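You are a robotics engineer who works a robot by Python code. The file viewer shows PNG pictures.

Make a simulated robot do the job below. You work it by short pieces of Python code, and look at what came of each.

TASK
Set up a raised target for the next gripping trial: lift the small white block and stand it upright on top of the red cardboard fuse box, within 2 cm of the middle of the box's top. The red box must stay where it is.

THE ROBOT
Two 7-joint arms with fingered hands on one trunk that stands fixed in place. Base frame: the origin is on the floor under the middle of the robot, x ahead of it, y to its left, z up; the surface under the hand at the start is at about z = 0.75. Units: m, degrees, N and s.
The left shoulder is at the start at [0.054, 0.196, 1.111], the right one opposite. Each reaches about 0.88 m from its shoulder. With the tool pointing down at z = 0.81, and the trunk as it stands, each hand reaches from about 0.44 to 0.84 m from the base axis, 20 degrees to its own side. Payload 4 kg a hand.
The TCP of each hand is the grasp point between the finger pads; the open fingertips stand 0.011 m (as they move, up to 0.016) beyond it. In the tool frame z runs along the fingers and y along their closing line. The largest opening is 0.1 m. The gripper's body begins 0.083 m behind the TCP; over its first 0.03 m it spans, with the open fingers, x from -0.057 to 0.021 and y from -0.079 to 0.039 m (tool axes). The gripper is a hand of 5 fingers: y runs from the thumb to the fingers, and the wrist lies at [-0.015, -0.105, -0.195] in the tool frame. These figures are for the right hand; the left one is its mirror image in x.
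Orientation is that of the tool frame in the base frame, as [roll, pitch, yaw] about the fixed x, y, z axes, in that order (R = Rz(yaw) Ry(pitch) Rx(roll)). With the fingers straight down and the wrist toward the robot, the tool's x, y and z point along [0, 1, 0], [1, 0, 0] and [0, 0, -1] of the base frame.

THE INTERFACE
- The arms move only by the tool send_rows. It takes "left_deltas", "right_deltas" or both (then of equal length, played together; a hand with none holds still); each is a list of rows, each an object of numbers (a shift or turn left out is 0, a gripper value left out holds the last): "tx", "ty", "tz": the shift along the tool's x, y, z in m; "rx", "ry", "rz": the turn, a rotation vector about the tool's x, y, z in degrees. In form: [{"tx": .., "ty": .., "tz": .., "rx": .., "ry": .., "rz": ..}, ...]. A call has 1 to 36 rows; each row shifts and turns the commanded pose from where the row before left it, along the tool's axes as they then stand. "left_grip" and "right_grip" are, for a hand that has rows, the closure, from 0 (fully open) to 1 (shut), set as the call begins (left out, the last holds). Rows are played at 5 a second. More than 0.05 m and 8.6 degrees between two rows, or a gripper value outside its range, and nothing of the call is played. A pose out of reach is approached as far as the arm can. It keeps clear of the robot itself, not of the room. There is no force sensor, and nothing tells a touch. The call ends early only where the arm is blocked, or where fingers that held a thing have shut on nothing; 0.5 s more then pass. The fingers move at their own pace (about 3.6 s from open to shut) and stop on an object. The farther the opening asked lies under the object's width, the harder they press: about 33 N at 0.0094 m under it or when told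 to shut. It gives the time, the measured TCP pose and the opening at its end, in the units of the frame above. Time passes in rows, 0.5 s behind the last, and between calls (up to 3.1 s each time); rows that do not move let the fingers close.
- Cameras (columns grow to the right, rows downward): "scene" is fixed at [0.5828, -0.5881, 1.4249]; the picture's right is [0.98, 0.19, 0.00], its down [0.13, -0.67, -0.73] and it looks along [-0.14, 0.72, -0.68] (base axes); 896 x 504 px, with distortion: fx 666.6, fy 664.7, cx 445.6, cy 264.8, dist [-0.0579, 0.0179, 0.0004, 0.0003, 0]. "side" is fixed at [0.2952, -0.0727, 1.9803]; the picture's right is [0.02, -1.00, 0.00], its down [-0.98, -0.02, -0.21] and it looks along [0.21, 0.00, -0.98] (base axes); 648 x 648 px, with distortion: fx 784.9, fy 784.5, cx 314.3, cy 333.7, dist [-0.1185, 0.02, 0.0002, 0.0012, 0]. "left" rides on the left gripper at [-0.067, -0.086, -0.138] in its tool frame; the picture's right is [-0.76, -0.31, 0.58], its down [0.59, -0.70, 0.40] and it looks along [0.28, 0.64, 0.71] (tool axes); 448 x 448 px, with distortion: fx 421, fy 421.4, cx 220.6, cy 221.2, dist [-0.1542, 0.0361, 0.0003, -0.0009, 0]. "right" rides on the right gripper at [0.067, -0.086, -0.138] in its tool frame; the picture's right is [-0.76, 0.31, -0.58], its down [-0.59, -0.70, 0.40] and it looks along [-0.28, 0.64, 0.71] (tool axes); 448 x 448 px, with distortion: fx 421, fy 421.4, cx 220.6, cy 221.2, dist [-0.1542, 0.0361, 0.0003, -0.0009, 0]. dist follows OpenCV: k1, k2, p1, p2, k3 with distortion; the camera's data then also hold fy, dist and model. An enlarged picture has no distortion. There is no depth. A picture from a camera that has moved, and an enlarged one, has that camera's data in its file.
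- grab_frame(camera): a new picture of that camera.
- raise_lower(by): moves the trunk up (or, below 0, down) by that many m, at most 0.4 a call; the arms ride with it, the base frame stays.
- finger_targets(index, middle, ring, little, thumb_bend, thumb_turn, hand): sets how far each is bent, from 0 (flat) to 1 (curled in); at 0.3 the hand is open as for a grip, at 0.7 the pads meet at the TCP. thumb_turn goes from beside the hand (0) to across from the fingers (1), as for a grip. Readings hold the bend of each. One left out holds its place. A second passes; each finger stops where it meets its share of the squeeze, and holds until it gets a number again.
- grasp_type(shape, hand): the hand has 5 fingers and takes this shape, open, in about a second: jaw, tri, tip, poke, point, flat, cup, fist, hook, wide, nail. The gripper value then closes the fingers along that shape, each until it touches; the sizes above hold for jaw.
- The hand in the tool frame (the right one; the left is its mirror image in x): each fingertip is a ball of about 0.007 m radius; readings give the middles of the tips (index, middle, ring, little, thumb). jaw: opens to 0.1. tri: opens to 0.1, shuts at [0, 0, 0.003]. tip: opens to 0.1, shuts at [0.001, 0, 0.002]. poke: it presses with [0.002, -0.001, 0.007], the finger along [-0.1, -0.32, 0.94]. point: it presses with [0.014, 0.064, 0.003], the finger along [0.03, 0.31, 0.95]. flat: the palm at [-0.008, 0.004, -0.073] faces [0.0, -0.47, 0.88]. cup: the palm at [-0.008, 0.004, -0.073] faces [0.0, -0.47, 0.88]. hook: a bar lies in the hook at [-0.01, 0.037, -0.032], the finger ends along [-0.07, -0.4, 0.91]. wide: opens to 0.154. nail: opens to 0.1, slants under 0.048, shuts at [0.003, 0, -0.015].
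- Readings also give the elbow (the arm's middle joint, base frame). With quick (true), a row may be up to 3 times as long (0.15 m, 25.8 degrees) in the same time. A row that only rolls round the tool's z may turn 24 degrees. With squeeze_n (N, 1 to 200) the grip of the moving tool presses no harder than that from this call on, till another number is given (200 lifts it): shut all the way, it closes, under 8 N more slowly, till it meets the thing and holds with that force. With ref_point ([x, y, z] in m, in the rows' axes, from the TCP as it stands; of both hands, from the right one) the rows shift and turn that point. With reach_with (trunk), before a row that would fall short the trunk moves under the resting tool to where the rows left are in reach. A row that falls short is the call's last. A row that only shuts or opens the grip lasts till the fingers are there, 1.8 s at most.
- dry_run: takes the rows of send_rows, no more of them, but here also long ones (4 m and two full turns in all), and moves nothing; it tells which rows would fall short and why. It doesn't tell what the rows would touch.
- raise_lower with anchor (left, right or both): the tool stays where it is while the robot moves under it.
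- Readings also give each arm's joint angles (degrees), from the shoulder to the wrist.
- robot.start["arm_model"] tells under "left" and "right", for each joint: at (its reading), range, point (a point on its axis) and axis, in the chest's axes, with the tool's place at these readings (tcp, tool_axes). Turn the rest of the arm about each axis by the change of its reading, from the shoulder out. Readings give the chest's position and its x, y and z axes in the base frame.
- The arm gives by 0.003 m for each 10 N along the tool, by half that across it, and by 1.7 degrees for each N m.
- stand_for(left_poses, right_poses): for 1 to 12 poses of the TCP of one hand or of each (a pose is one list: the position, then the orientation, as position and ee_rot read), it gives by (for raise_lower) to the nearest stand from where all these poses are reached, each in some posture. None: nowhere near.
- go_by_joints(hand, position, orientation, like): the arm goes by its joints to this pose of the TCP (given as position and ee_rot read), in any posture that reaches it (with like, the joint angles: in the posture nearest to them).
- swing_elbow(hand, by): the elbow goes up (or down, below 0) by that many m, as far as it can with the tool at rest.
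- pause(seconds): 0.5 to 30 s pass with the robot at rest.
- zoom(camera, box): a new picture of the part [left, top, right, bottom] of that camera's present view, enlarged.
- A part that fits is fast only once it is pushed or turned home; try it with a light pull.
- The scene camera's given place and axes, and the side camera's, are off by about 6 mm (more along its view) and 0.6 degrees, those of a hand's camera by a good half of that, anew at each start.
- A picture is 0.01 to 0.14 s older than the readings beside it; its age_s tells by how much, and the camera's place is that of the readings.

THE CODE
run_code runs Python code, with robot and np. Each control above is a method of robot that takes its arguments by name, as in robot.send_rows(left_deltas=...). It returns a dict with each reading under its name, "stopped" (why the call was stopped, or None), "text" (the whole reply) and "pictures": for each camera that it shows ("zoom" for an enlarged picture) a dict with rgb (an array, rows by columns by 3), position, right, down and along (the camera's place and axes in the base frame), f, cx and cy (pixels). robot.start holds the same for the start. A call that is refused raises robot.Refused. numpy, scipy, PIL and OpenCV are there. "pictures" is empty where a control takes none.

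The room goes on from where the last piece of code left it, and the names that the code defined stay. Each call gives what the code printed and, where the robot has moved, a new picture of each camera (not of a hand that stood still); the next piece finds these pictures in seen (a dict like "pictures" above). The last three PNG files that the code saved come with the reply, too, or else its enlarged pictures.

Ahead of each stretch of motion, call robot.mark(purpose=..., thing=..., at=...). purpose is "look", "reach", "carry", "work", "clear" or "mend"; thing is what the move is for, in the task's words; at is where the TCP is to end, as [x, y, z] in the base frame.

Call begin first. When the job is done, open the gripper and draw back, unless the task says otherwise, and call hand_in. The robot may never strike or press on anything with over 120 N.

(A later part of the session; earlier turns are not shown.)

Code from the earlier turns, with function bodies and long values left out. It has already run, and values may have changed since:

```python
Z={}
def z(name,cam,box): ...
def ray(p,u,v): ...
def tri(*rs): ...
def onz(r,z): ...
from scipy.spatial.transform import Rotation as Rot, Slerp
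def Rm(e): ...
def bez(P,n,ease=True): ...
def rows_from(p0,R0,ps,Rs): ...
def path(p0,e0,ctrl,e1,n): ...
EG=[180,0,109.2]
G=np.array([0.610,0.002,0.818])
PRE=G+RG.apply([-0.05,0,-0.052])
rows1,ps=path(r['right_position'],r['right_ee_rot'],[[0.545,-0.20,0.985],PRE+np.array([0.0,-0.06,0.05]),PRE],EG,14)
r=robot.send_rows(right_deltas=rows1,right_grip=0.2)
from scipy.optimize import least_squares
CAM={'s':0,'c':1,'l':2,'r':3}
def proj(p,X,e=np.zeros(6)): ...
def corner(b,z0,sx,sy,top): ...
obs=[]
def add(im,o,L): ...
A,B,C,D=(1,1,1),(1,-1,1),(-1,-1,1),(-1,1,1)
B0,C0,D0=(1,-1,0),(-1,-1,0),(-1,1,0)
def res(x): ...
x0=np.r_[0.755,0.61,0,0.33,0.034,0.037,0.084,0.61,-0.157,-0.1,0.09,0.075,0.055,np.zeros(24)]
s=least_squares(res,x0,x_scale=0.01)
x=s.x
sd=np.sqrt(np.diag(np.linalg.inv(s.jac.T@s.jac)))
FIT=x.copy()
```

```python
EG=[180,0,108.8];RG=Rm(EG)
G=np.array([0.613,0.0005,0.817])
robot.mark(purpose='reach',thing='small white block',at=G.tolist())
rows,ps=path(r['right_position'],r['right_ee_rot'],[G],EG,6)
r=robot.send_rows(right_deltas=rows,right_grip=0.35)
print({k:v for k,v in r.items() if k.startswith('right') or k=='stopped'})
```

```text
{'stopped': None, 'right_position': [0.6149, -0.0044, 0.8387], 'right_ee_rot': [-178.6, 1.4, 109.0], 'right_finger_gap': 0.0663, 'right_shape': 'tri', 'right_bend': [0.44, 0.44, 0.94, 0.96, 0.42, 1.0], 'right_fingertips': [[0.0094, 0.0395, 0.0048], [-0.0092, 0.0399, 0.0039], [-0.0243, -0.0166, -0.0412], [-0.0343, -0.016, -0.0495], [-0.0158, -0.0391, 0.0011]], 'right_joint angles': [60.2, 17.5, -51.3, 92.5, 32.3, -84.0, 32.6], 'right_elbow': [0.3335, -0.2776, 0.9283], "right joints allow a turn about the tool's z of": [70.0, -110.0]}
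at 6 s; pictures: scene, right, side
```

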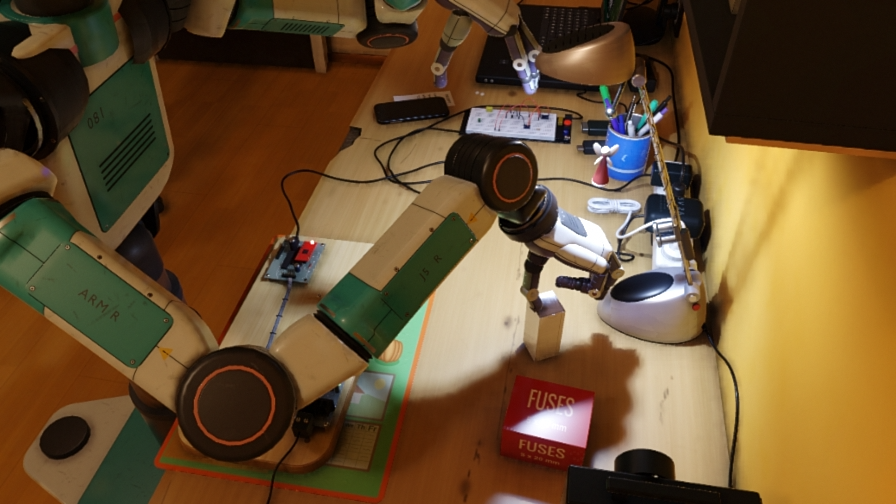

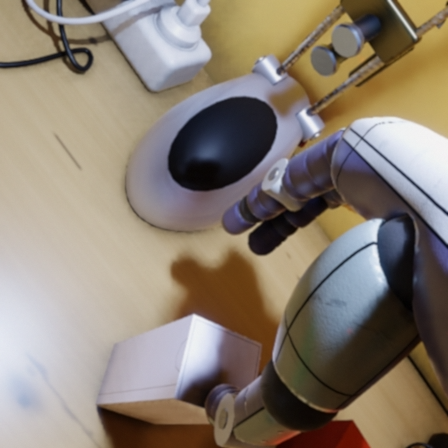

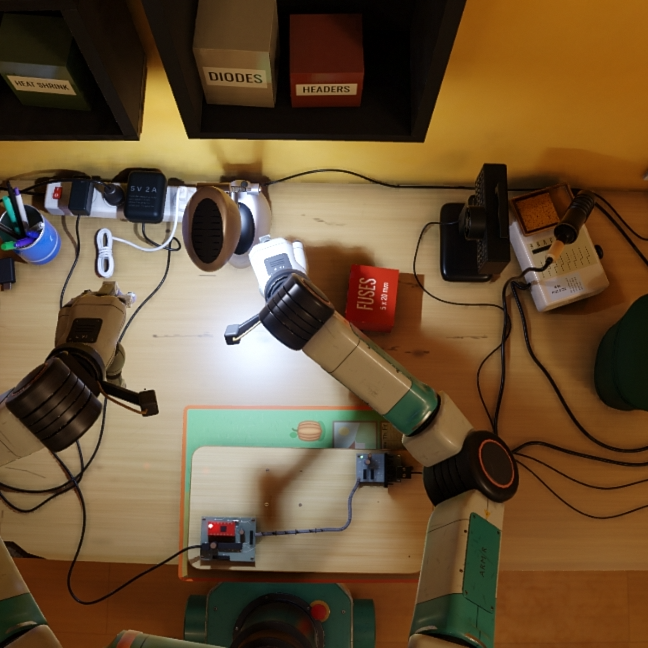

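```python
print(r['text']);print(rows);print(ps)
z('c9','scene',[490,250,650,375])
z('r3','right',[80,248,280,448])
```

```text
clock: 5.9
left_position: [0.4882, 0.173, 1.0131]
left_ee_rot: [180.0, 0.0, 89.9]
left_finger_gap: 0.0998
left_shape: jaw
left_bend: [0.3, 0.3, 0.3, 0.3, 0.3, 0.98]
left_fingertips: [[-0.0058, 0.0548, -0.0001], [0.0117, 0.0573, 0.0041], [0.0273, 0.058, -0.0001], [0.0426, 0.0538, -0.0216], [0.0005, -0.0583, 0.0029]]
left_joint angles: [65.5, 41.1, -32.3, 128.0, 52.2, -115.1, 52.9]
left_elbow: [0.2961, 0.4074, 0.9943]
right_position: [0.6149, -0.0044, 0.8387]
right_ee_rot: [-178.6, 1.4, 109.0]
right_finger_gap: 0.0663
right_shape: tri
right_bend: [0.44, 0.44, 0.94, 0.96, 0.42, 1.0]
right_fingertips: [[0.0094, 0.0395, 0.0048], [-0.0092, 0.0399, 0.0039], [-0.0243, -0.0166, -0.0412], [-0.0343, -0.016, -0.0495], [-0.0158, -0.0391, 0.0011]]
right_joint angles: [60.2, 17.5, -51.3, 92.5, 32.3, -84.0, 32.6]
right_elbow: [0.3335, -0.2776, 0.9283]
right joints allow a turn about the tool's z of: [70.0, -110.0]
trunk travel left (down, up): [-0.31, 0.437]
chest position: [0.0331, -0.0009, 1.1134]
chest axes: [[0.9938, 0.0, -0.1113], [0.0001, 1.0, 0.0007], [0.1113, -0.0007, 0.9938]]
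[{'tx': 0.0034713266072291865, 'ty': 0.0002096492671271557, 'tz': 0.0040030559937695685, 'rx': -0.00750430621189075, 'ry': -0.022189754789785094, 'rz': 0.037056335566354015}, {'tx': 0.00868252842219776, 'ty': 0.0005171985268152487, 'tz': 0.010004346386562673, 'rx': -0.018760765529726907, 'ry': -0.05547438697446265, 'rz': 0.09264083891588946}, {'tx': 0.011300942896778226, 'ty': 0.0006498399849794494, 'tz': 0.012994931684681363, 'rx': -0.024388995188644954, 'ry': -0.07211670306680137, 'rz': 0.12043309059067583}, {'tx': 0.011318625637577354, 'ty': 0.0006205387662285343, 'tz': 0.012980966727013528, 'rx': -0.024388995188644933, 'ry': -0.07211670306680144, 'rz': 0.120433090590644}, {'tx': 0.008720176274342684, 'ty': 0.00045477416479731525, 'tz': 0.009974590063965743, 'rx': -0.01876076552972693, 'ry': -0.05547438697446272, 'rz': 0.0926408389159149}, {'tx': 0.0034922204149195825, 'ty': 0.0001749606138870272, 'tz': 0.00398651525467118, 'rx': -0.0075043062118907424, 'ry': -0.02218975478978494, 'rz': 0.037056335566347645}]
[[ 0.625  -0.0415  0.8668]
 [ 0.6226 -0.0331  0.8569]
 [ 0.6195 -0.0222  0.8439]
 [ 0.6164 -0.0113  0.8309]
 [ 0.614  -0.0029  0.821 ]
 [ 0.613   0.0005  0.817 ]]
c9 (506, 896, 3) {'position': array([ 0.5828, -0.5881,  1.4249]), 'right': array([0.9823, 0.1874, 0.    ]), 'down': array([ 0.1283, -0.6726, -0.7288]), 'along': array([-0.1366,  0.7159, -0.6847]), 'f': 2671.7, 'cx': -53.4, 'cy': 59.7, 'age_s': 0.115}
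r3 (448, 448, 3) {'position': array([0.5127, 0.0355, 0.9758]), 'right': array([ 0.5439, -0.5985,  0.5882]), 'down': array([-0.4796, -0.7969, -0.3673]), 'along': array([ 0.6885, -0.0823, -0.7205]), 'f': 879.0, 'cx': 314.9, 'cy': -56.1, 'age_s': 0.03}
at 6 s; pictures: c9.png, r3.png
```

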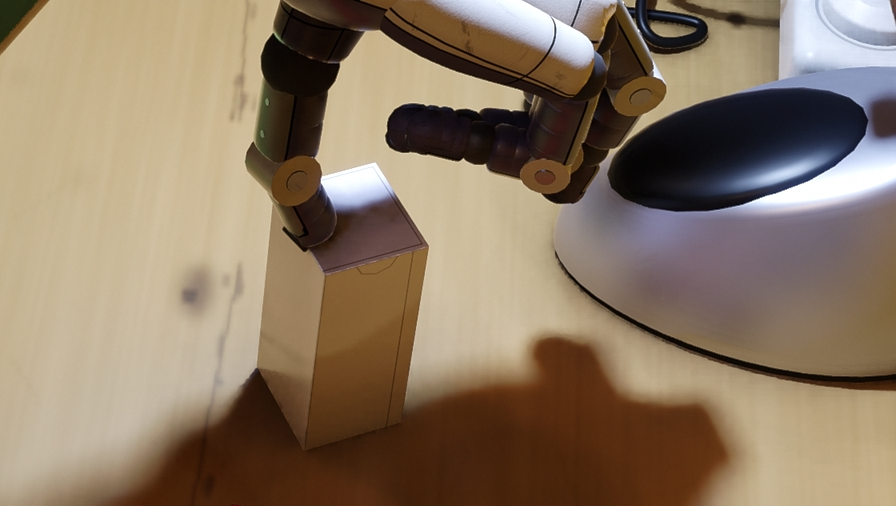

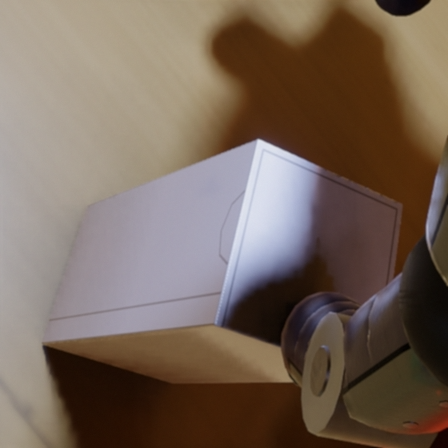

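```python
E=FIT[13:].reshape(4,6);z0=FIT[0]
def fitblock(L,x0,zz=z0):
    def rs(x):
        b=np.r_[x[:3],FIT[4:7]]
        return np.concatenate([proj(Z[im],corner(b,zz,*k),E[CAM[im[0]]])-uv for im,k,uv in L])
    s=least_squares(rs,x0,x_scale=0.01);print(s.x,np.degrees(s.x[2]),s.fun.round(1));return s.x
Lc=[('c9',A,(376,163)),('c9',B,(429,245)),('c9',C,(325,274)),('c9',C0,(306,449)),('c9',B0,(402,423)),('c9',D0,(257,368))]
Lr=[('r3',A,(258,139)),('r3',B,(403,205)),('r3',D,(215,324)),('r3',D0,(42,343)),('r3',A0,(87,205)),('r3',C0,(170,383))]
fitblock(Lc,FIT[1:4]);fitblock(Lr,FIT[1:4]);nb=fitblock(Lc+Lr,FIT[1:4])
th=np.array(r['right_position'])+Rm(r['right_ee_rot']).apply(r['right_fingertips'][4]);print('thumb',th)
print(robot.dry_run(right_deltas=[{'tx':0}])['text'])
```

```text
Traceback (most recent call last):
  File "code13", line 9, in <module>
    Lr=[('r3',A,(258,139)),('r3',B,(403,205)),('r3',D,(215,324)),('r3',D0,(42,343)),('r3',A0,(87,205)),('r3',C0,(170,383))]
                                                                                          ^^
NameError: name 'A0' is not defined
at 6 s; pictures: none, as the robot has not moved
```

```python
A0=(1,1,0)
Lr=[('r3',A,(258,139)),('r3',B,(403,205)),('r3',D,(215,324)),('r3',D0,(42,343)),('r3',A0,(87,205)),('r3',C0,(170,383))]
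fitblock(Lc,FIT[1:4]);fitblock(Lr,FIT[1:4]);nb=fitblock(Lc+Lr,FIT[1:4])
th=np.array(r['right_position'])+Rm(r['right_ee_rot']).apply(r['right_fingertips'][4]);print('thumb',th)
print(robot.dry_run(right_deltas=[{'tx':0}])['text'])
```

```text
[ 0.5965 -0.0238  0.5138] 29.44037990742388 [-0.2  0.1  0.9  0.5  1.6 -0.1 -1.6  1.5 -0.9 -0.7  0.  -1.3]
[ 0.5949 -0.023   0.5048] 28.92378323609979 [ 0.3  0.2 -1.3 -0.1 -0.8 -0.7 -1.1  0.1  0.8  0.4  2.5  0.5]
[ 0.5955 -0.0232  0.5131] 29.39659438123635 [-3.1 -1.6 -2.3 -1.2 -1.6 -1.9 -4.5 -0.3 -3.8 -2.4 -2.7 -3.   2.2 -0.4
  0.4 -2.1  2.8 -1.2  1.7 -0.3  2.4 -0.1  5.2 -1.3]
thumb [ 0.5831 -0.0321  0.8389]
every row is in reach
right fingertips at the last pose, as now bent (base frame): [[0.648, 0.022, 0.813], [0.654, 0.005, 0.813], [0.604, -0.028, 0.858], [0.608, -0.037, 0.866], [0.58, -0.028, 0.816]]
at 6 s; pictures: scene, side
```

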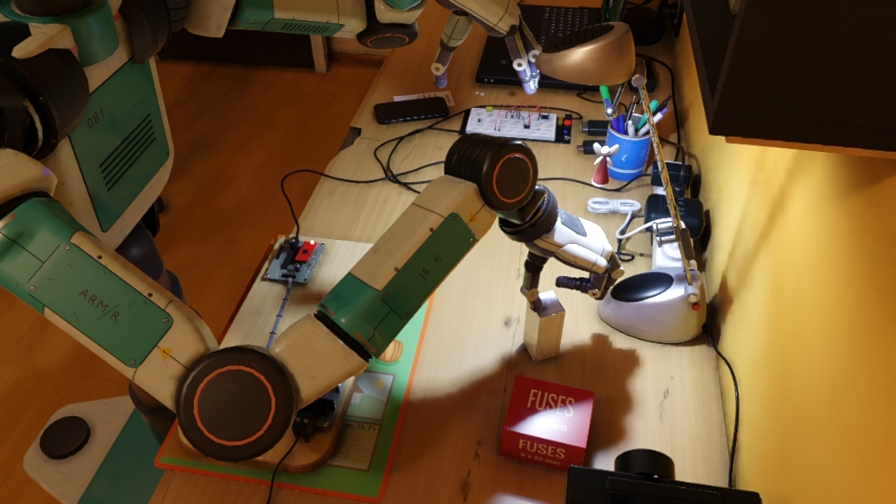

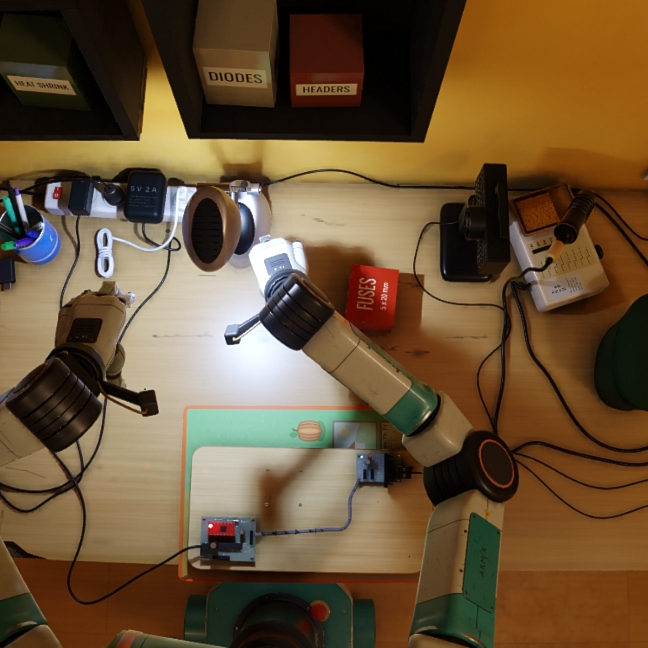

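```python
UP=np.array([0.621,-0.022,0.864])
robot.mark(purpose='mend',thing='small white block',at=UP.tolist())
K=np.array([0.621,-0.021,0.8445])
ps=[G+(K-G)*u for u in (0.25,0.55,0.8,1.0)]+[np.array([0.621,-0.022,0.852]),UP]
rows=rows_from(G,RG,ps,[RG]*len(ps))
r=robot.send_rows(right_deltas=rows)
def show(r): print({k:v for k,v in r.items() if k.startswith('right') or k in('stopped','clock')})
show(r)
```

```text
{'stopped': None, 'clock': 7.6, 'right_position': [0.6209, -0.0224, 0.8643], 'right_ee_rot': [179.9, 0.2, 108.7], 'right_finger_gap': 0.0647, 'right_shape': 'tri', 'right_bend': [0.44, 0.44, 0.94, 0.95, 0.44, 0.99], 'right_fingertips': [[0.0094, 0.0395, 0.0048], [-0.0092, 0.0399, 0.0039], [-0.0243, -0.0166, -0.0412], [-0.0343, -0.016, -0.0495], [0.0008, -0.0402, 0.0019]], 'right_joint angles': [61.2, 20.1, -48.6, 95.1, 34.9, -84.8, 31.6], 'right_elbow': [0.3383, -0.2939, 0.9369], "right joints allow a turn about the tool's z of": [60.0, -110.0]}
at 8 s; pictures: scene, right, side
```

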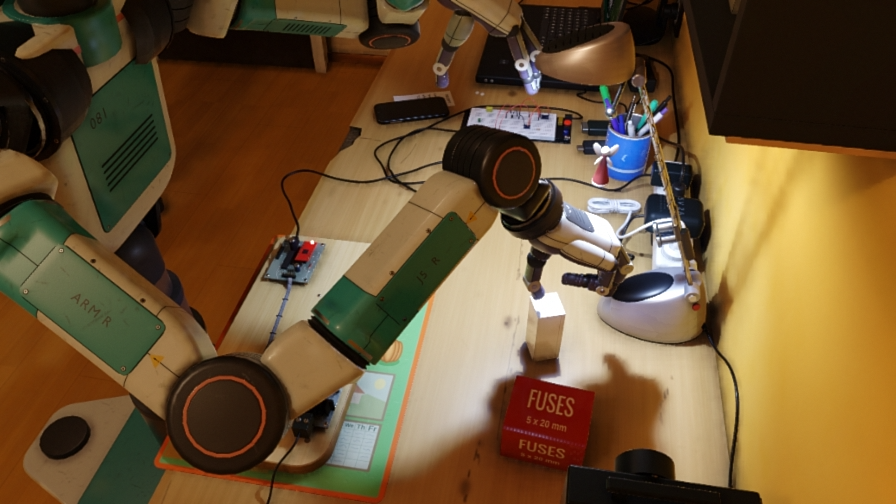

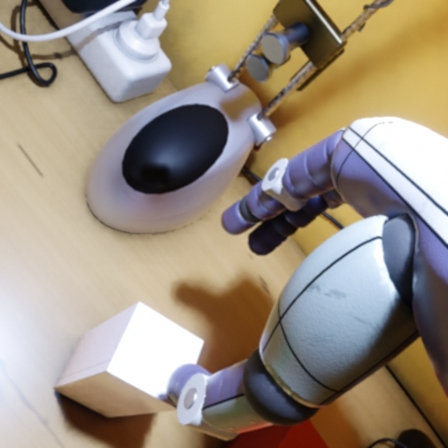

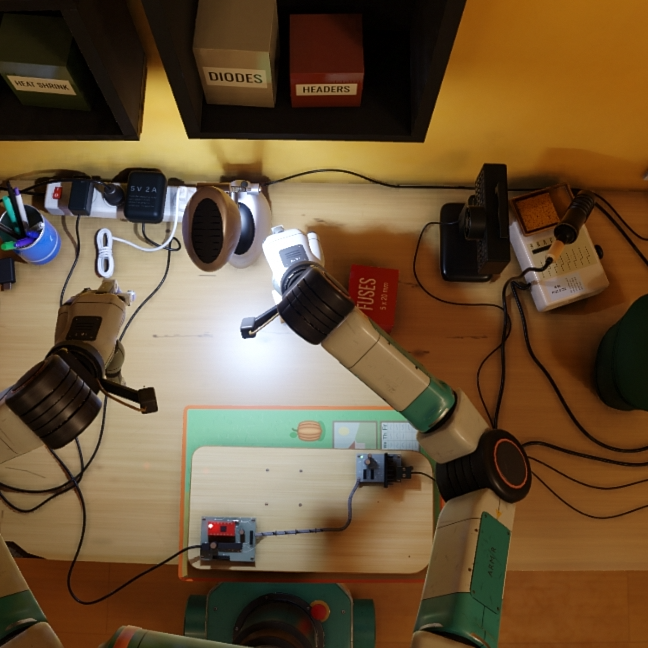

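```python
z('c10','scene',[490,250,650,375])
z('r4','right',[35,258,225,448])
```

```text
c10 (506, 896, 3) {'position': array([ 0.5828, -0.5881,  1.4249]), 'right': array([0.9823, 0.1874, 0.    ]), 'down': array([ 0.1283, -0.6726, -0.7288]), 'along': array([-0.1366,  0.7159, -0.6847]), 'f': 2671.7, 'cx': -53.4, 'cy': 59.7, 'age_s': 0.076}
r4 (448, 448, 3) {'position': array([0.5165, 0.0134, 1.0004]), 'right': array([ 0.5335, -0.6149,  0.5807]), 'down': array([-0.4742, -0.786 , -0.3967]), 'along': array([ 0.7004, -0.0637, -0.7109]), 'f': 907.6, 'cx': 434.7, 'cy': -79.5, 'age_s': 0.024}
at 8 s; pictures: c10.png, r4.png
```

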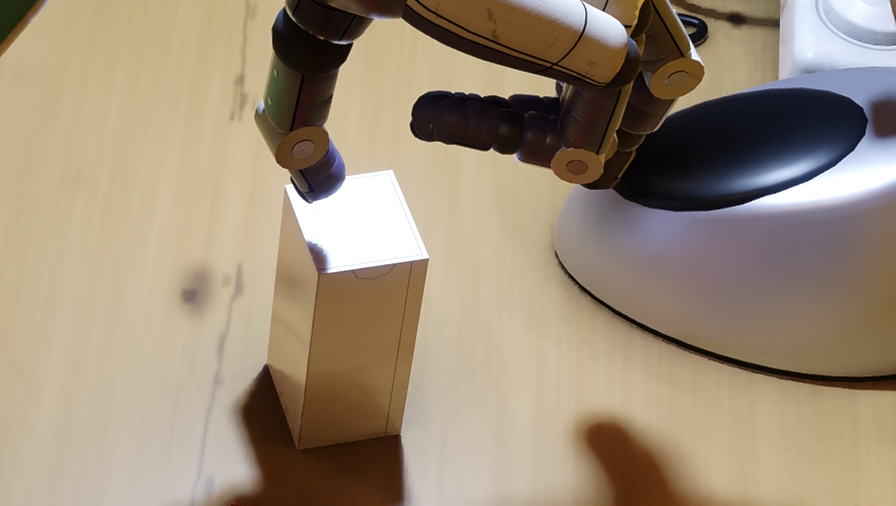

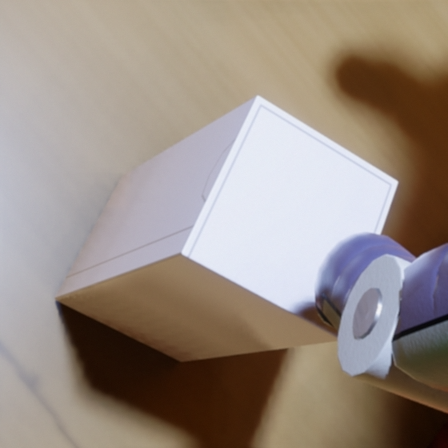

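```python
Lc=[('c10',A,(392,169)),('c10',B,(429,258)),('c10',C,(319,273)),('c10',D,(285,185)),('c10',C0,(299,448)),('c10',B0,(400,434)),('c10',D0,(267,362))]
Lr=[('r4',A,(258,95)),('r4',B,(399,183)),('r4',D,(182,253)),('r4',D0,(55,299)),('r4',C0,(182,361))]
fitblock(Lc,FIT[1:4]);fitblock(Lr,FIT[1:4]);nb=fitblock(Lc+Lr,FIT[1:4])
# check thumb tip projection against the fitted cameras
th=np.array(r['right_position'])+Rm(r['right_ee_rot']).apply(r['right_fingertips'][4])
print(th,proj(Z['c10'],th,E[1]),proj(Z['r4'],th,E[3]))
```

```text
[ 0.598  -0.0248  0.3597] 20.610121810955786 [ 0.2  1.   0.2 -1.4  0.2 -0.4  0.6  0.1 -1.4  1.2  0.3 -0.6 -0.2 -0. ]
[ 0.5963 -0.0243  0.3567] 20.43786264091993 [ 0.5  0.3 -0.5 -1.   0.  -0.3 -0.  -0.   0.   1.2]
[ 0.597  -0.0245  0.3627] 20.78163581992484 [-3.1 -0.2 -2.9 -2.7 -2.8 -1.5 -2.6 -0.9 -4.2  0.1 -2.6 -1.9 -3.2 -1.
  2.8 -1.   1.7 -3.3  3.8 -1.6  3.  -1.1  3.1 -0.9]
[ 0.5826 -0.0345  0.8623] [309.6329 174.5379] [361.2612 291.5446]
at 8 s; pictures: none, as the robot has not moved
```

```python
EG2=[180,0,110.6];RG2=Rm(EG2)
G2=np.array([0.597,-0.0245,0.816])
OV=np.array([0.597,-0.0245,0.852])
robot.mark(purpose='mend',thing='small white block',at=OV.tolist())
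rows,ps=path(UP,EG,[[0.598,-0.0245,0.864],OV],EG2,4)
r=robot.send_rows(right_deltas=rows,right_grip=0.15);show(r)
z('c11','scene',[490,250,650,375])
```

```text
{'stopped': None, 'clock': 8.9, 'right_position': [0.5964, -0.024, 0.8517], 'right_ee_rot': [179.9, 0.1, 110.3], 'right_finger_gap': 0.0846, 'right_shape': 'tri', 'right_bend': [0.36, 0.36, 0.94, 0.95, 0.36, 0.98], 'right_fingertips': [[0.0097, 0.0485, 0.0022], [-0.0086, 0.0493, 0.0045], [-0.0243, -0.0166, -0.0412], [-0.0343, -0.016, -0.0495], [0.0007, -0.0499, 0.0031]], 'right_joint angles': [58.1, 22.3, -48.8, 100.4, 34.6, -85.1, 32.4], 'right_elbow': [0.3221, -0.306, 0.9257], "right joints allow a turn about the tool's z of": [150.0, -130.0]}
c11 (506, 896, 3) {'position': array([ 0.5828, -0.5881,  1.4249]), 'right': array([0.9823, 0.1874, 0.    ]), 'down': array([ 0.1283, -0.6726, -0.7288]), 'along': array([-0.1366,  0.7159, -0.6847]), 'f': 2671.7, 'cx': -53.4, 'cy': 59.7, 'age_s': 0.105}
at 9 s; pictures: scene, right, side, c11.png
```

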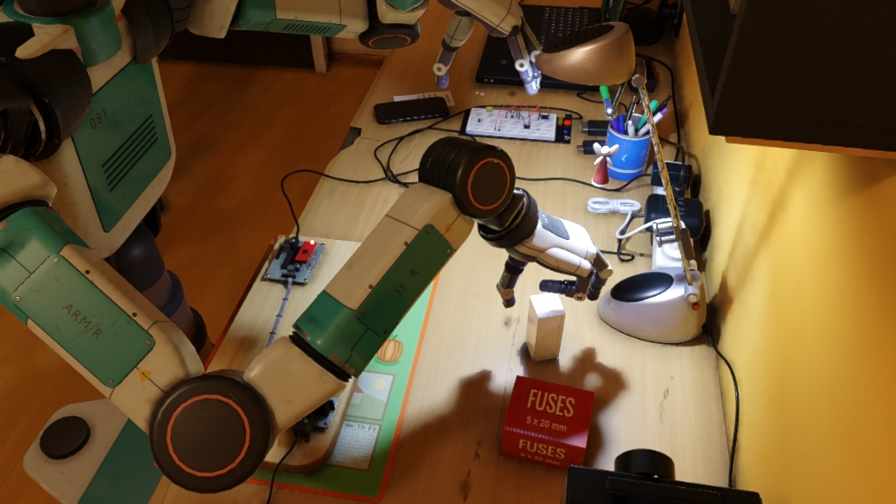

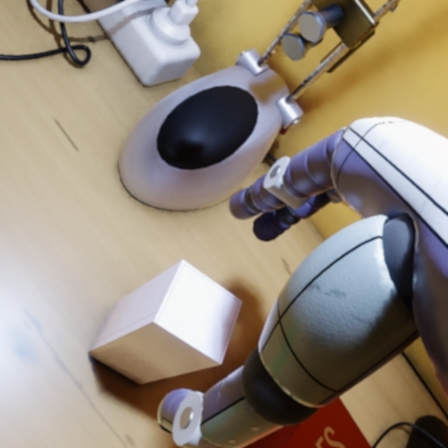

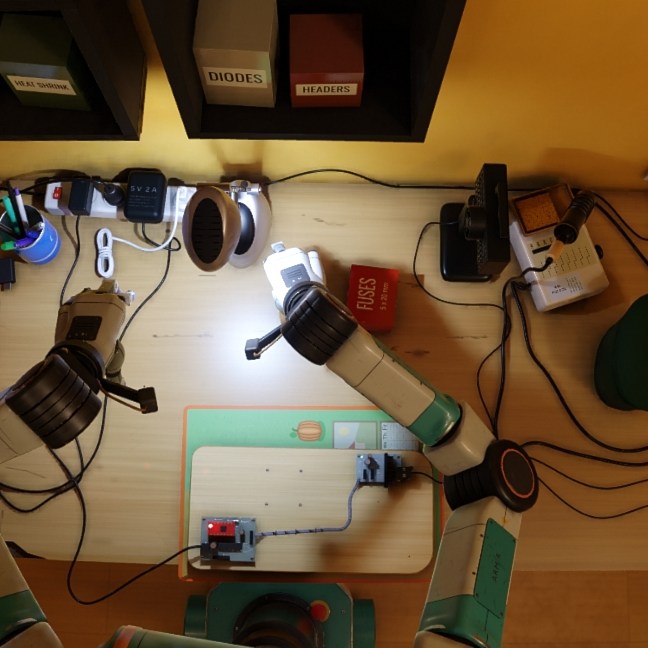

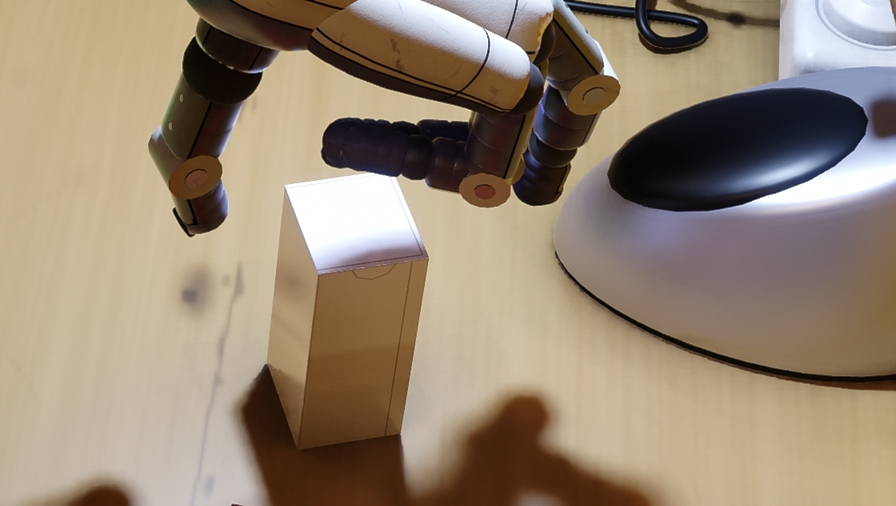

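```python
G2=np.array([0.597,-0.0245,0.817])
robot.mark(purpose='reach',thing='small white block',at=G2.tolist())
rows,ps=path(OV,EG2,[G2],EG2,4)
r=robot.send_rows(right_deltas=rows,right_grip=0.3);show(r)
z('c12','scene',[490,250,650,375])
```

```text
{'stopped': None, 'clock': 10.8, 'right_position': [0.5961, -0.024, 0.8167], 'right_ee_rot': [179.9, 0.1, 110.3], 'right_finger_gap': 0.0683, 'right_shape': 'tri', 'right_bend': [0.43, 0.42, 0.93, 0.96, 0.42, 0.99], 'right_fingertips': [[0.0095, 0.0417, 0.004], [-0.0088, 0.0421, 0.0038], [-0.0245, -0.0166, -0.0407], [-0.0327, -0.0155, -0.0494], [-0.0002, -0.0431, 0.0024]], 'right_joint angles': [54.9, 22.7, -49.9, 99.2, 32.3, -81.1, 32.1], 'right_elbow': [0.3083, -0.3074, 0.9063], "right joints allow a turn about the tool's z of": [60.0, -130.0]}
c12 (506, 896, 3) {'position': array([ 0.5828, -0.5881,  1.4249]), 'right': array([0.9823, 0.1874, 0.    ]), 'down': array([ 0.1283, -0.6726, -0.7288]), 'along': array([-0.1366,  0.7159, -0.6847]), 'f': 2671.7, 'cx': -53.4, 'cy': 59.7, 'age_s': 0.116}
at 11 s; pictures: scene, right, side, c12.png
```

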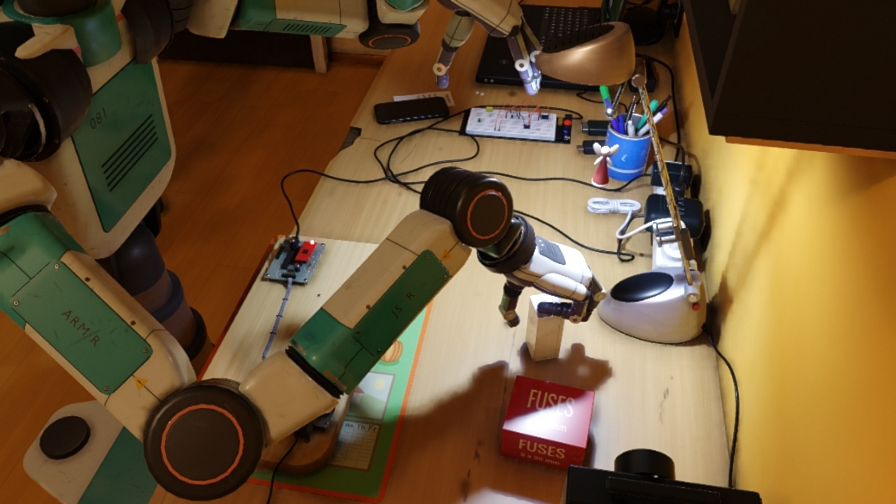

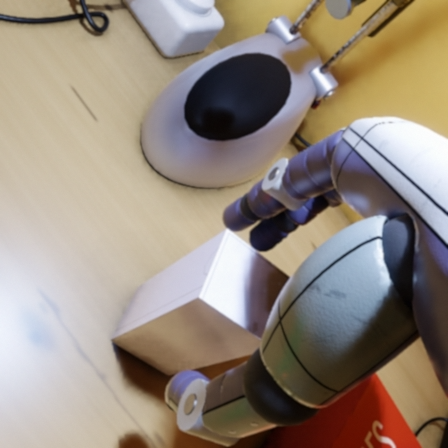

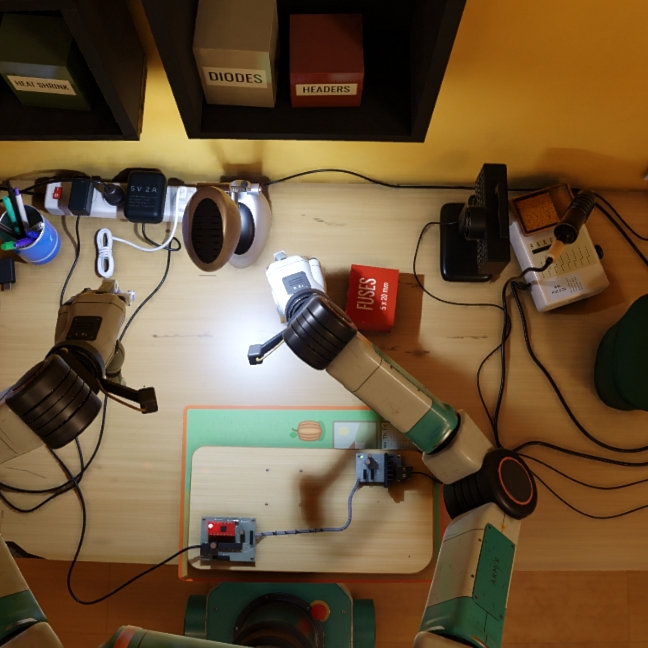

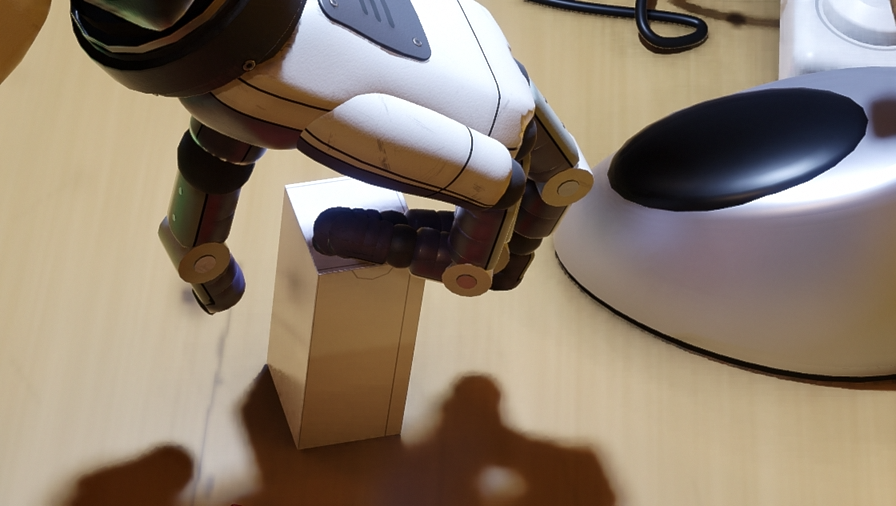

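```python
r=robot.send_rows(right_deltas=[{'tx':0}],right_grip=1.0,squeeze_n=10);show(r)
z('c13','scene',[490,250,650,375])
z('r5','right',[95,210,315,430])
```

```text
{'stopped': None, 'clock': 13.3, 'right_position': [0.5961, -0.024, 0.8168], 'right_ee_rot': [179.9, 0.1, 110.3], 'right_finger_gap': 0.0269, 'right_shape': 'tri', 'right_bend': [0.6, 0.6, 0.97, 1.0, 0.57, 1.0], 'right_fingertips': [[0.0083, 0.0187, 0.0045], [-0.0076, 0.0187, 0.004], [-0.0232, -0.0182, -0.0457], [-0.0305, -0.0172, -0.0547], [0.0001, -0.025, 0.0029]], 'right_joint angles': [54.9, 22.7, -49.9, 99.2, 32.3, -81.1, 32.1], 'right_elbow': [0.3083, -0.3074, 0.9063], "right joints allow a turn about the tool's z of": [60.0, -130.0]}
c13 (506, 896, 3) {'position': array([ 0.5828, -0.5881,  1.4249]), 'right': array([0.9823, 0.1874, 0.    ]), 'down': array([ 0.1283, -0.6726, -0.7288]), 'along': array([-0.1366,  0.7159, -0.6847]), 'f': 2671.7, 'cx': -53.4, 'cy': 59.7, 'age_s': 0.074}
r5 (448, 448, 3) {'position': array([0.4915, 0.0075, 0.9538]), 'right': array([ 0.5494, -0.6023,  0.5791]), 'down': array([-0.4543, -0.7971, -0.3979]), 'along': array([ 0.7012, -0.0445, -0.7115]), 'f': 815.1, 'cx': 256.0, 'cy': 22.1, 'age_s': 0.022}
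at 13 s; pictures: scene, right, side, c13.png, r5.png
```

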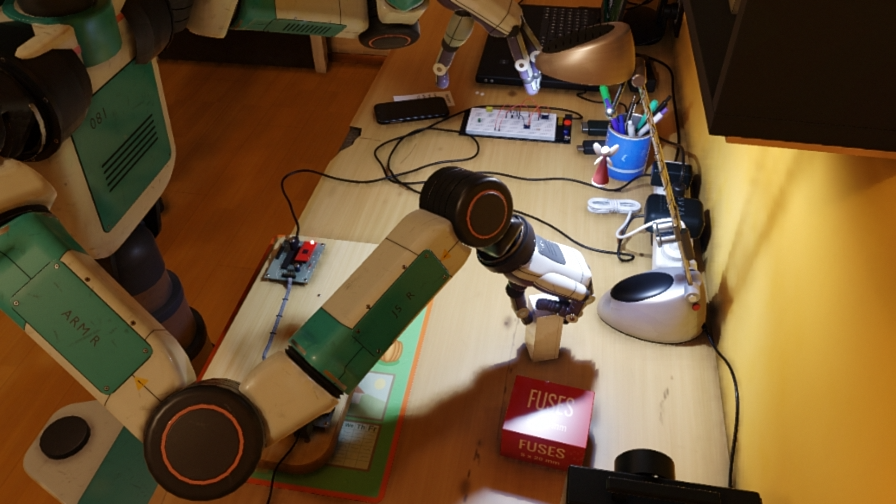

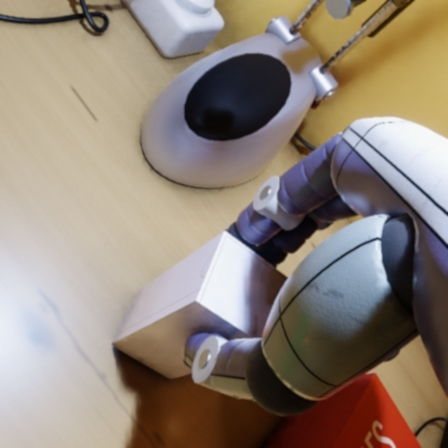

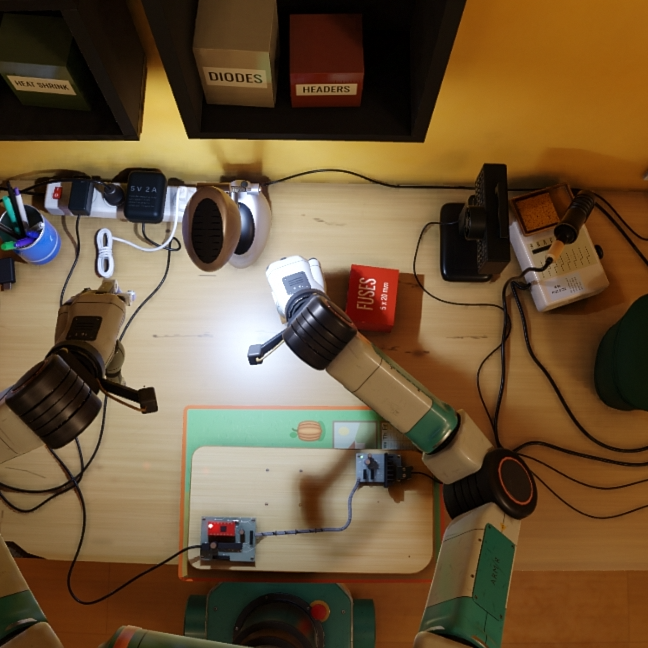

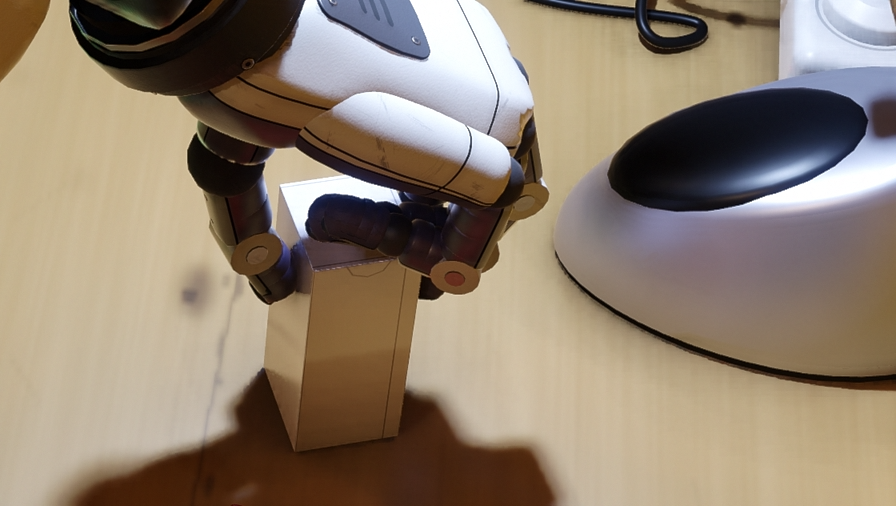

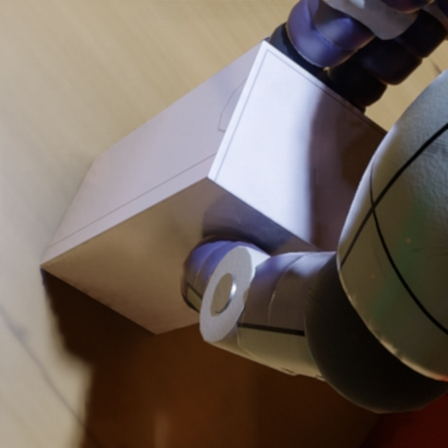

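```python
PL=np.array([0.613,-0.1555,0.817+0.0533])
HV=PL+[0,0,0.012]
rows,ps=path(G2,EG2,[G2+[0,0,0.075],G2+[0.003,-0.02,0.105],[0.613,-0.1555,0.925],HV],EG2,14)
print(ps)
assert all(p[2]>0.885 for p in ps if -0.14<p[1]<-0.065)
robot.mark(purpose='carry',thing='small white block',at=PL.tolist())
r=robot.send_rows(right_deltas=rows);show(r)
z('c14','scene',[470,315,650,480])
z('r6','right',[28,168,308,448])
```

```text
[[ 0.597  -0.0245  0.82  ]
 [ 0.597  -0.0247  0.8285]
 [ 0.5972 -0.0256  0.8415]
 [ 0.5975 -0.0284  0.8578]
 [ 0.5984 -0.0352  0.8759]
 [ 0.6001 -0.0483  0.8923]
 [ 0.6024 -0.0668  0.9039]
 [ 0.6049 -0.0879  0.9098]
 [ 0.6075 -0.1088  0.9111]
 [ 0.6097 -0.1278  0.9083]
 [ 0.6115 -0.143   0.902 ]
 [ 0.6126 -0.1524  0.8932]
 [ 0.613  -0.1553  0.8853]
 [ 0.613  -0.1555  0.8823]]
{'stopped': None, 'clock': 16.6, 'right_position': [0.6124, -0.1567, 0.8823], 'right_ee_rot': [179.9, 0.1, 110.3], 'right_finger_gap': 0.0278, 'right_shape': 'tri', 'right_bend': [0.61, 0.6, 1.0, 1.0, 0.57, 1.0], 'right_fingertips': [[0.0083, 0.0187, 0.0045], [-0.008, 0.0194, 0.0039], [-0.0227, -0.0195, -0.0549], [-0.0324, -0.0171, -0.0622], [0.0001, -0.025, 0.0029]], 'right_joint angles': [57.0, 36.6, -39.0, 101.4, 47.1, -82.5, 20.6], 'right_elbow': [0.2918, -0.385, 0.9469], "right joints allow a turn about the tool's z of": [170.0, -130.0]}
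c14 (506, 896, 3) {'position': array([ 0.5828, -0.5881,  1.4249]), 'right': array([0.9823, 0.1874, 0.    ]), 'down': array([ 0.1283, -0.6726, -0.7288]), 'along': array([-0.1366,  0.7159, -0.6847]), 'f': 2009.6, 'cx': 99.7, 'cy': -151.8, 'age_s': 0.064}
r6 (448, 448, 3) {'position': array([ 0.5067, -0.1225,  1.0197]), 'right': array([ 0.5495, -0.6008,  0.5806]), 'down': array([-0.4521, -0.7982, -0.3981]), 'along': array([ 0.7026, -0.0437, -0.7103]), 'f': 627.4, 'cx': 310.3, 'cy': 82.1, 'age_s': 0.045}
at 17 s; pictures: scene, right, side, c14.png, r6.png
```

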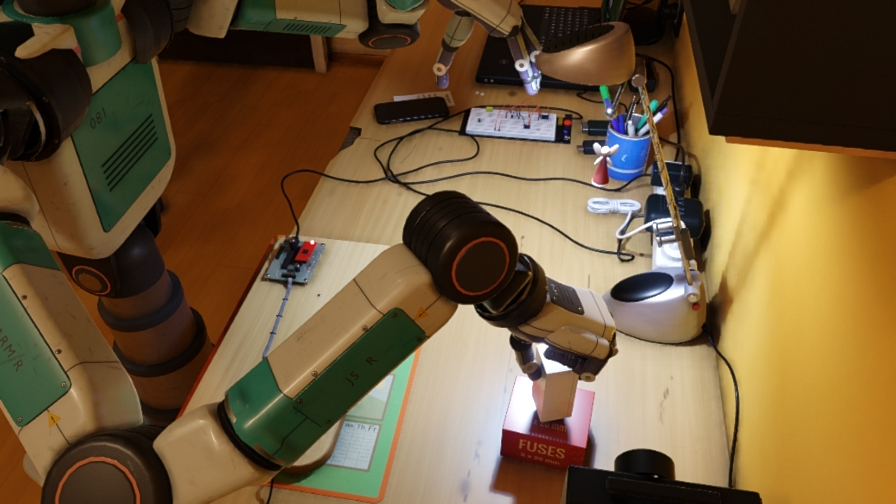

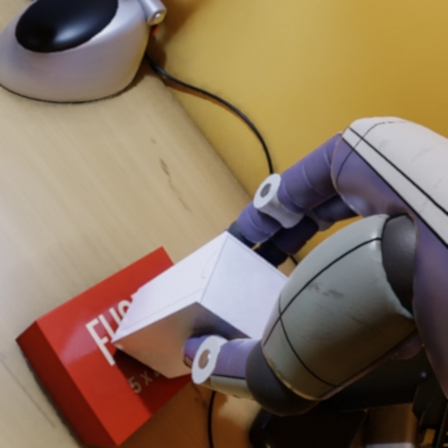

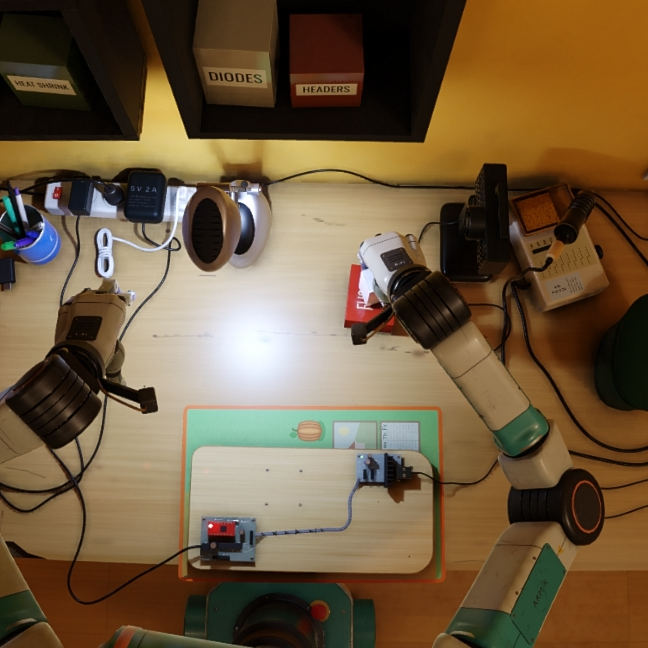

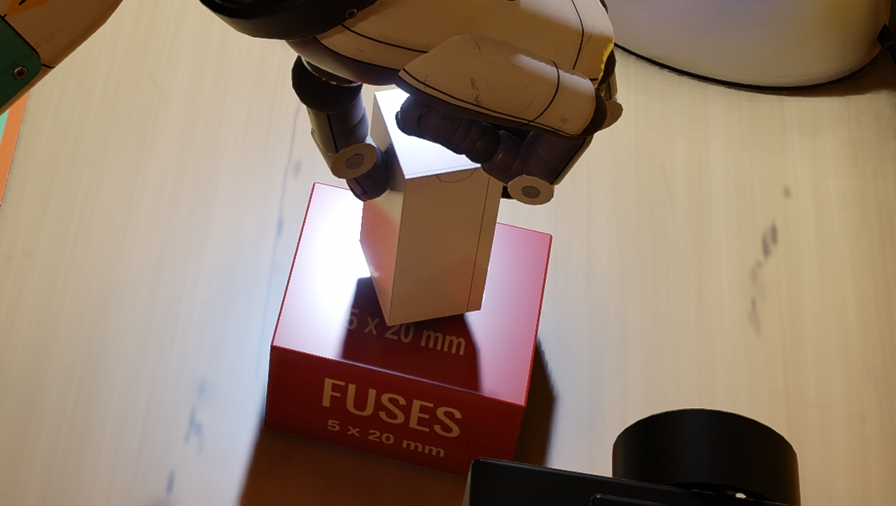

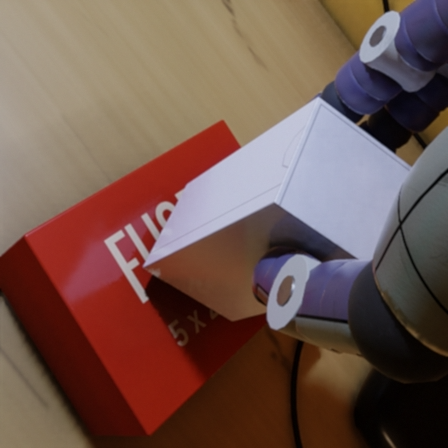

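```python
def fit3(L,dims,x0):
    def rs(x):
        b=np.r_[x[:3],dims]
        return np.concatenate([proj(Z[im],corner(b,x[3],*k),E[CAM[im[0]]])-uv for im,k,uv in L])
    s=least_squares(rs,x0,x_scale=0.01);print(s.x,np.degrees(s.x[2]).round(1),s.fun.round(1));return s.x
bl=fit3([('c14',C,(405,179)),('c14',D,(375,92)),('c14',C0,(389,326)),('c14',B0,(481,310)),('c14',D0,(360,240)),('r6',A,(319,96)),('r6',D,(275,203)),('r6',D0,(143,266)),('r6',C0,(232,321))],FIT[4:7],[0.61,-0.155,0.36,0.82])
bx=fit3([('c14',A,(552,235)),('c14',B,(525,407)),('c14',C,(272,345)),('c14',D,(314,182)),('c14',C0,(265,426)),('r6',A,(223,120)),('r6',D,(25,235)),('r6',C,(148,435))],FIT[10:13],[0.61,-0.155,-0.1,0.753])
print('offset',bl[:2]-bx[:2],'gap',bl[3]-bx[3]-FIT[12])
```

```text
[ 0.6126 -0.1557  0.3521  0.8158] 20.2 [ 4.2 -0.7  3.3  0.2 -1.7 -2.3 -1.1 -0.9 -0.3 -1.  -0.7  4.9  0.9 -0.7
 -0.   1.5 -1.9 -0.2]
[ 0.6122 -0.1543 -0.1052  0.7509] -6.0 [-0.3  0.3 -0.  -1.  -0.6 -0.3  0.7  0.5 -0.1 -0.9 -0.7  1.9  0.6  1.
  0.5 -1.5]
offset [ 0.0005 -0.0014] gap 0.011580008203507998
at 17 s; pictures: none, as the robot has not moved
```

```python
PL=HV+[0,0.001,-0.0127]
robot.mark(purpose='carry',thing='small white block',at=PL.tolist())
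rows,ps=path(HV,EG2,[PL],EG2,4)
r=robot.send_rows(right_deltas=rows);show(r)
z('c15','scene',[470,315,650,480])
z('r7','right',[28,168,308,448])
```

```text
{'stopped': None, 'clock': 17.7, 'right_position': [0.6123, -0.1544, 0.8718], 'right_ee_rot': [179.9, 0.1, 110.3], 'right_finger_gap': 0.0278, 'right_shape': 'tri', 'right_bend': [0.61, 0.6, 1.0, 1.0, 0.57, 1.0], 'right_fingertips': [[0.0083, 0.0187, 0.0045], [-0.008, 0.0194, 0.0039], [-0.0227, -0.0195, -0.0549], [-0.0324, -0.0171, -0.0622], [0.0001, -0.025, 0.0029]], 'right_joint angles': [55.9, 36.5, -39.3, 101.1, 46.3, -81.2, 20.5], 'right_elbow': [0.2891, -0.3822, 0.9435], "right joints allow a turn about the tool's z of": [170.0, -130.0]}
c15 (506, 896, 3) {'position': array([ 0.5828, -0.5881,  1.4249]), 'right': array([0.9823, 0.1874, 0.    ]), 'down': array([ 0.1283, -0.6726, -0.7288]), 'along': array([-0.1366,  0.7159, -0.6847]), 'f': 2009.6, 'cx': 99.7, 'cy': -151.8, 'age_s': 0.087}
r7 (448, 448, 3) {'position': array([ 0.508 , -0.1221,  1.0083]), 'right': array([ 0.5483, -0.6026,  0.5799]), 'down': array([-0.4542, -0.7968, -0.3985]), 'along': array([ 0.7022, -0.0448, -0.7106]), 'f': 627.4, 'cx': 310.3, 'cy': 82.1, 'age_s': 0.035}
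at 18 s; pictures: scene, right, side, c15.png, r7.png
```

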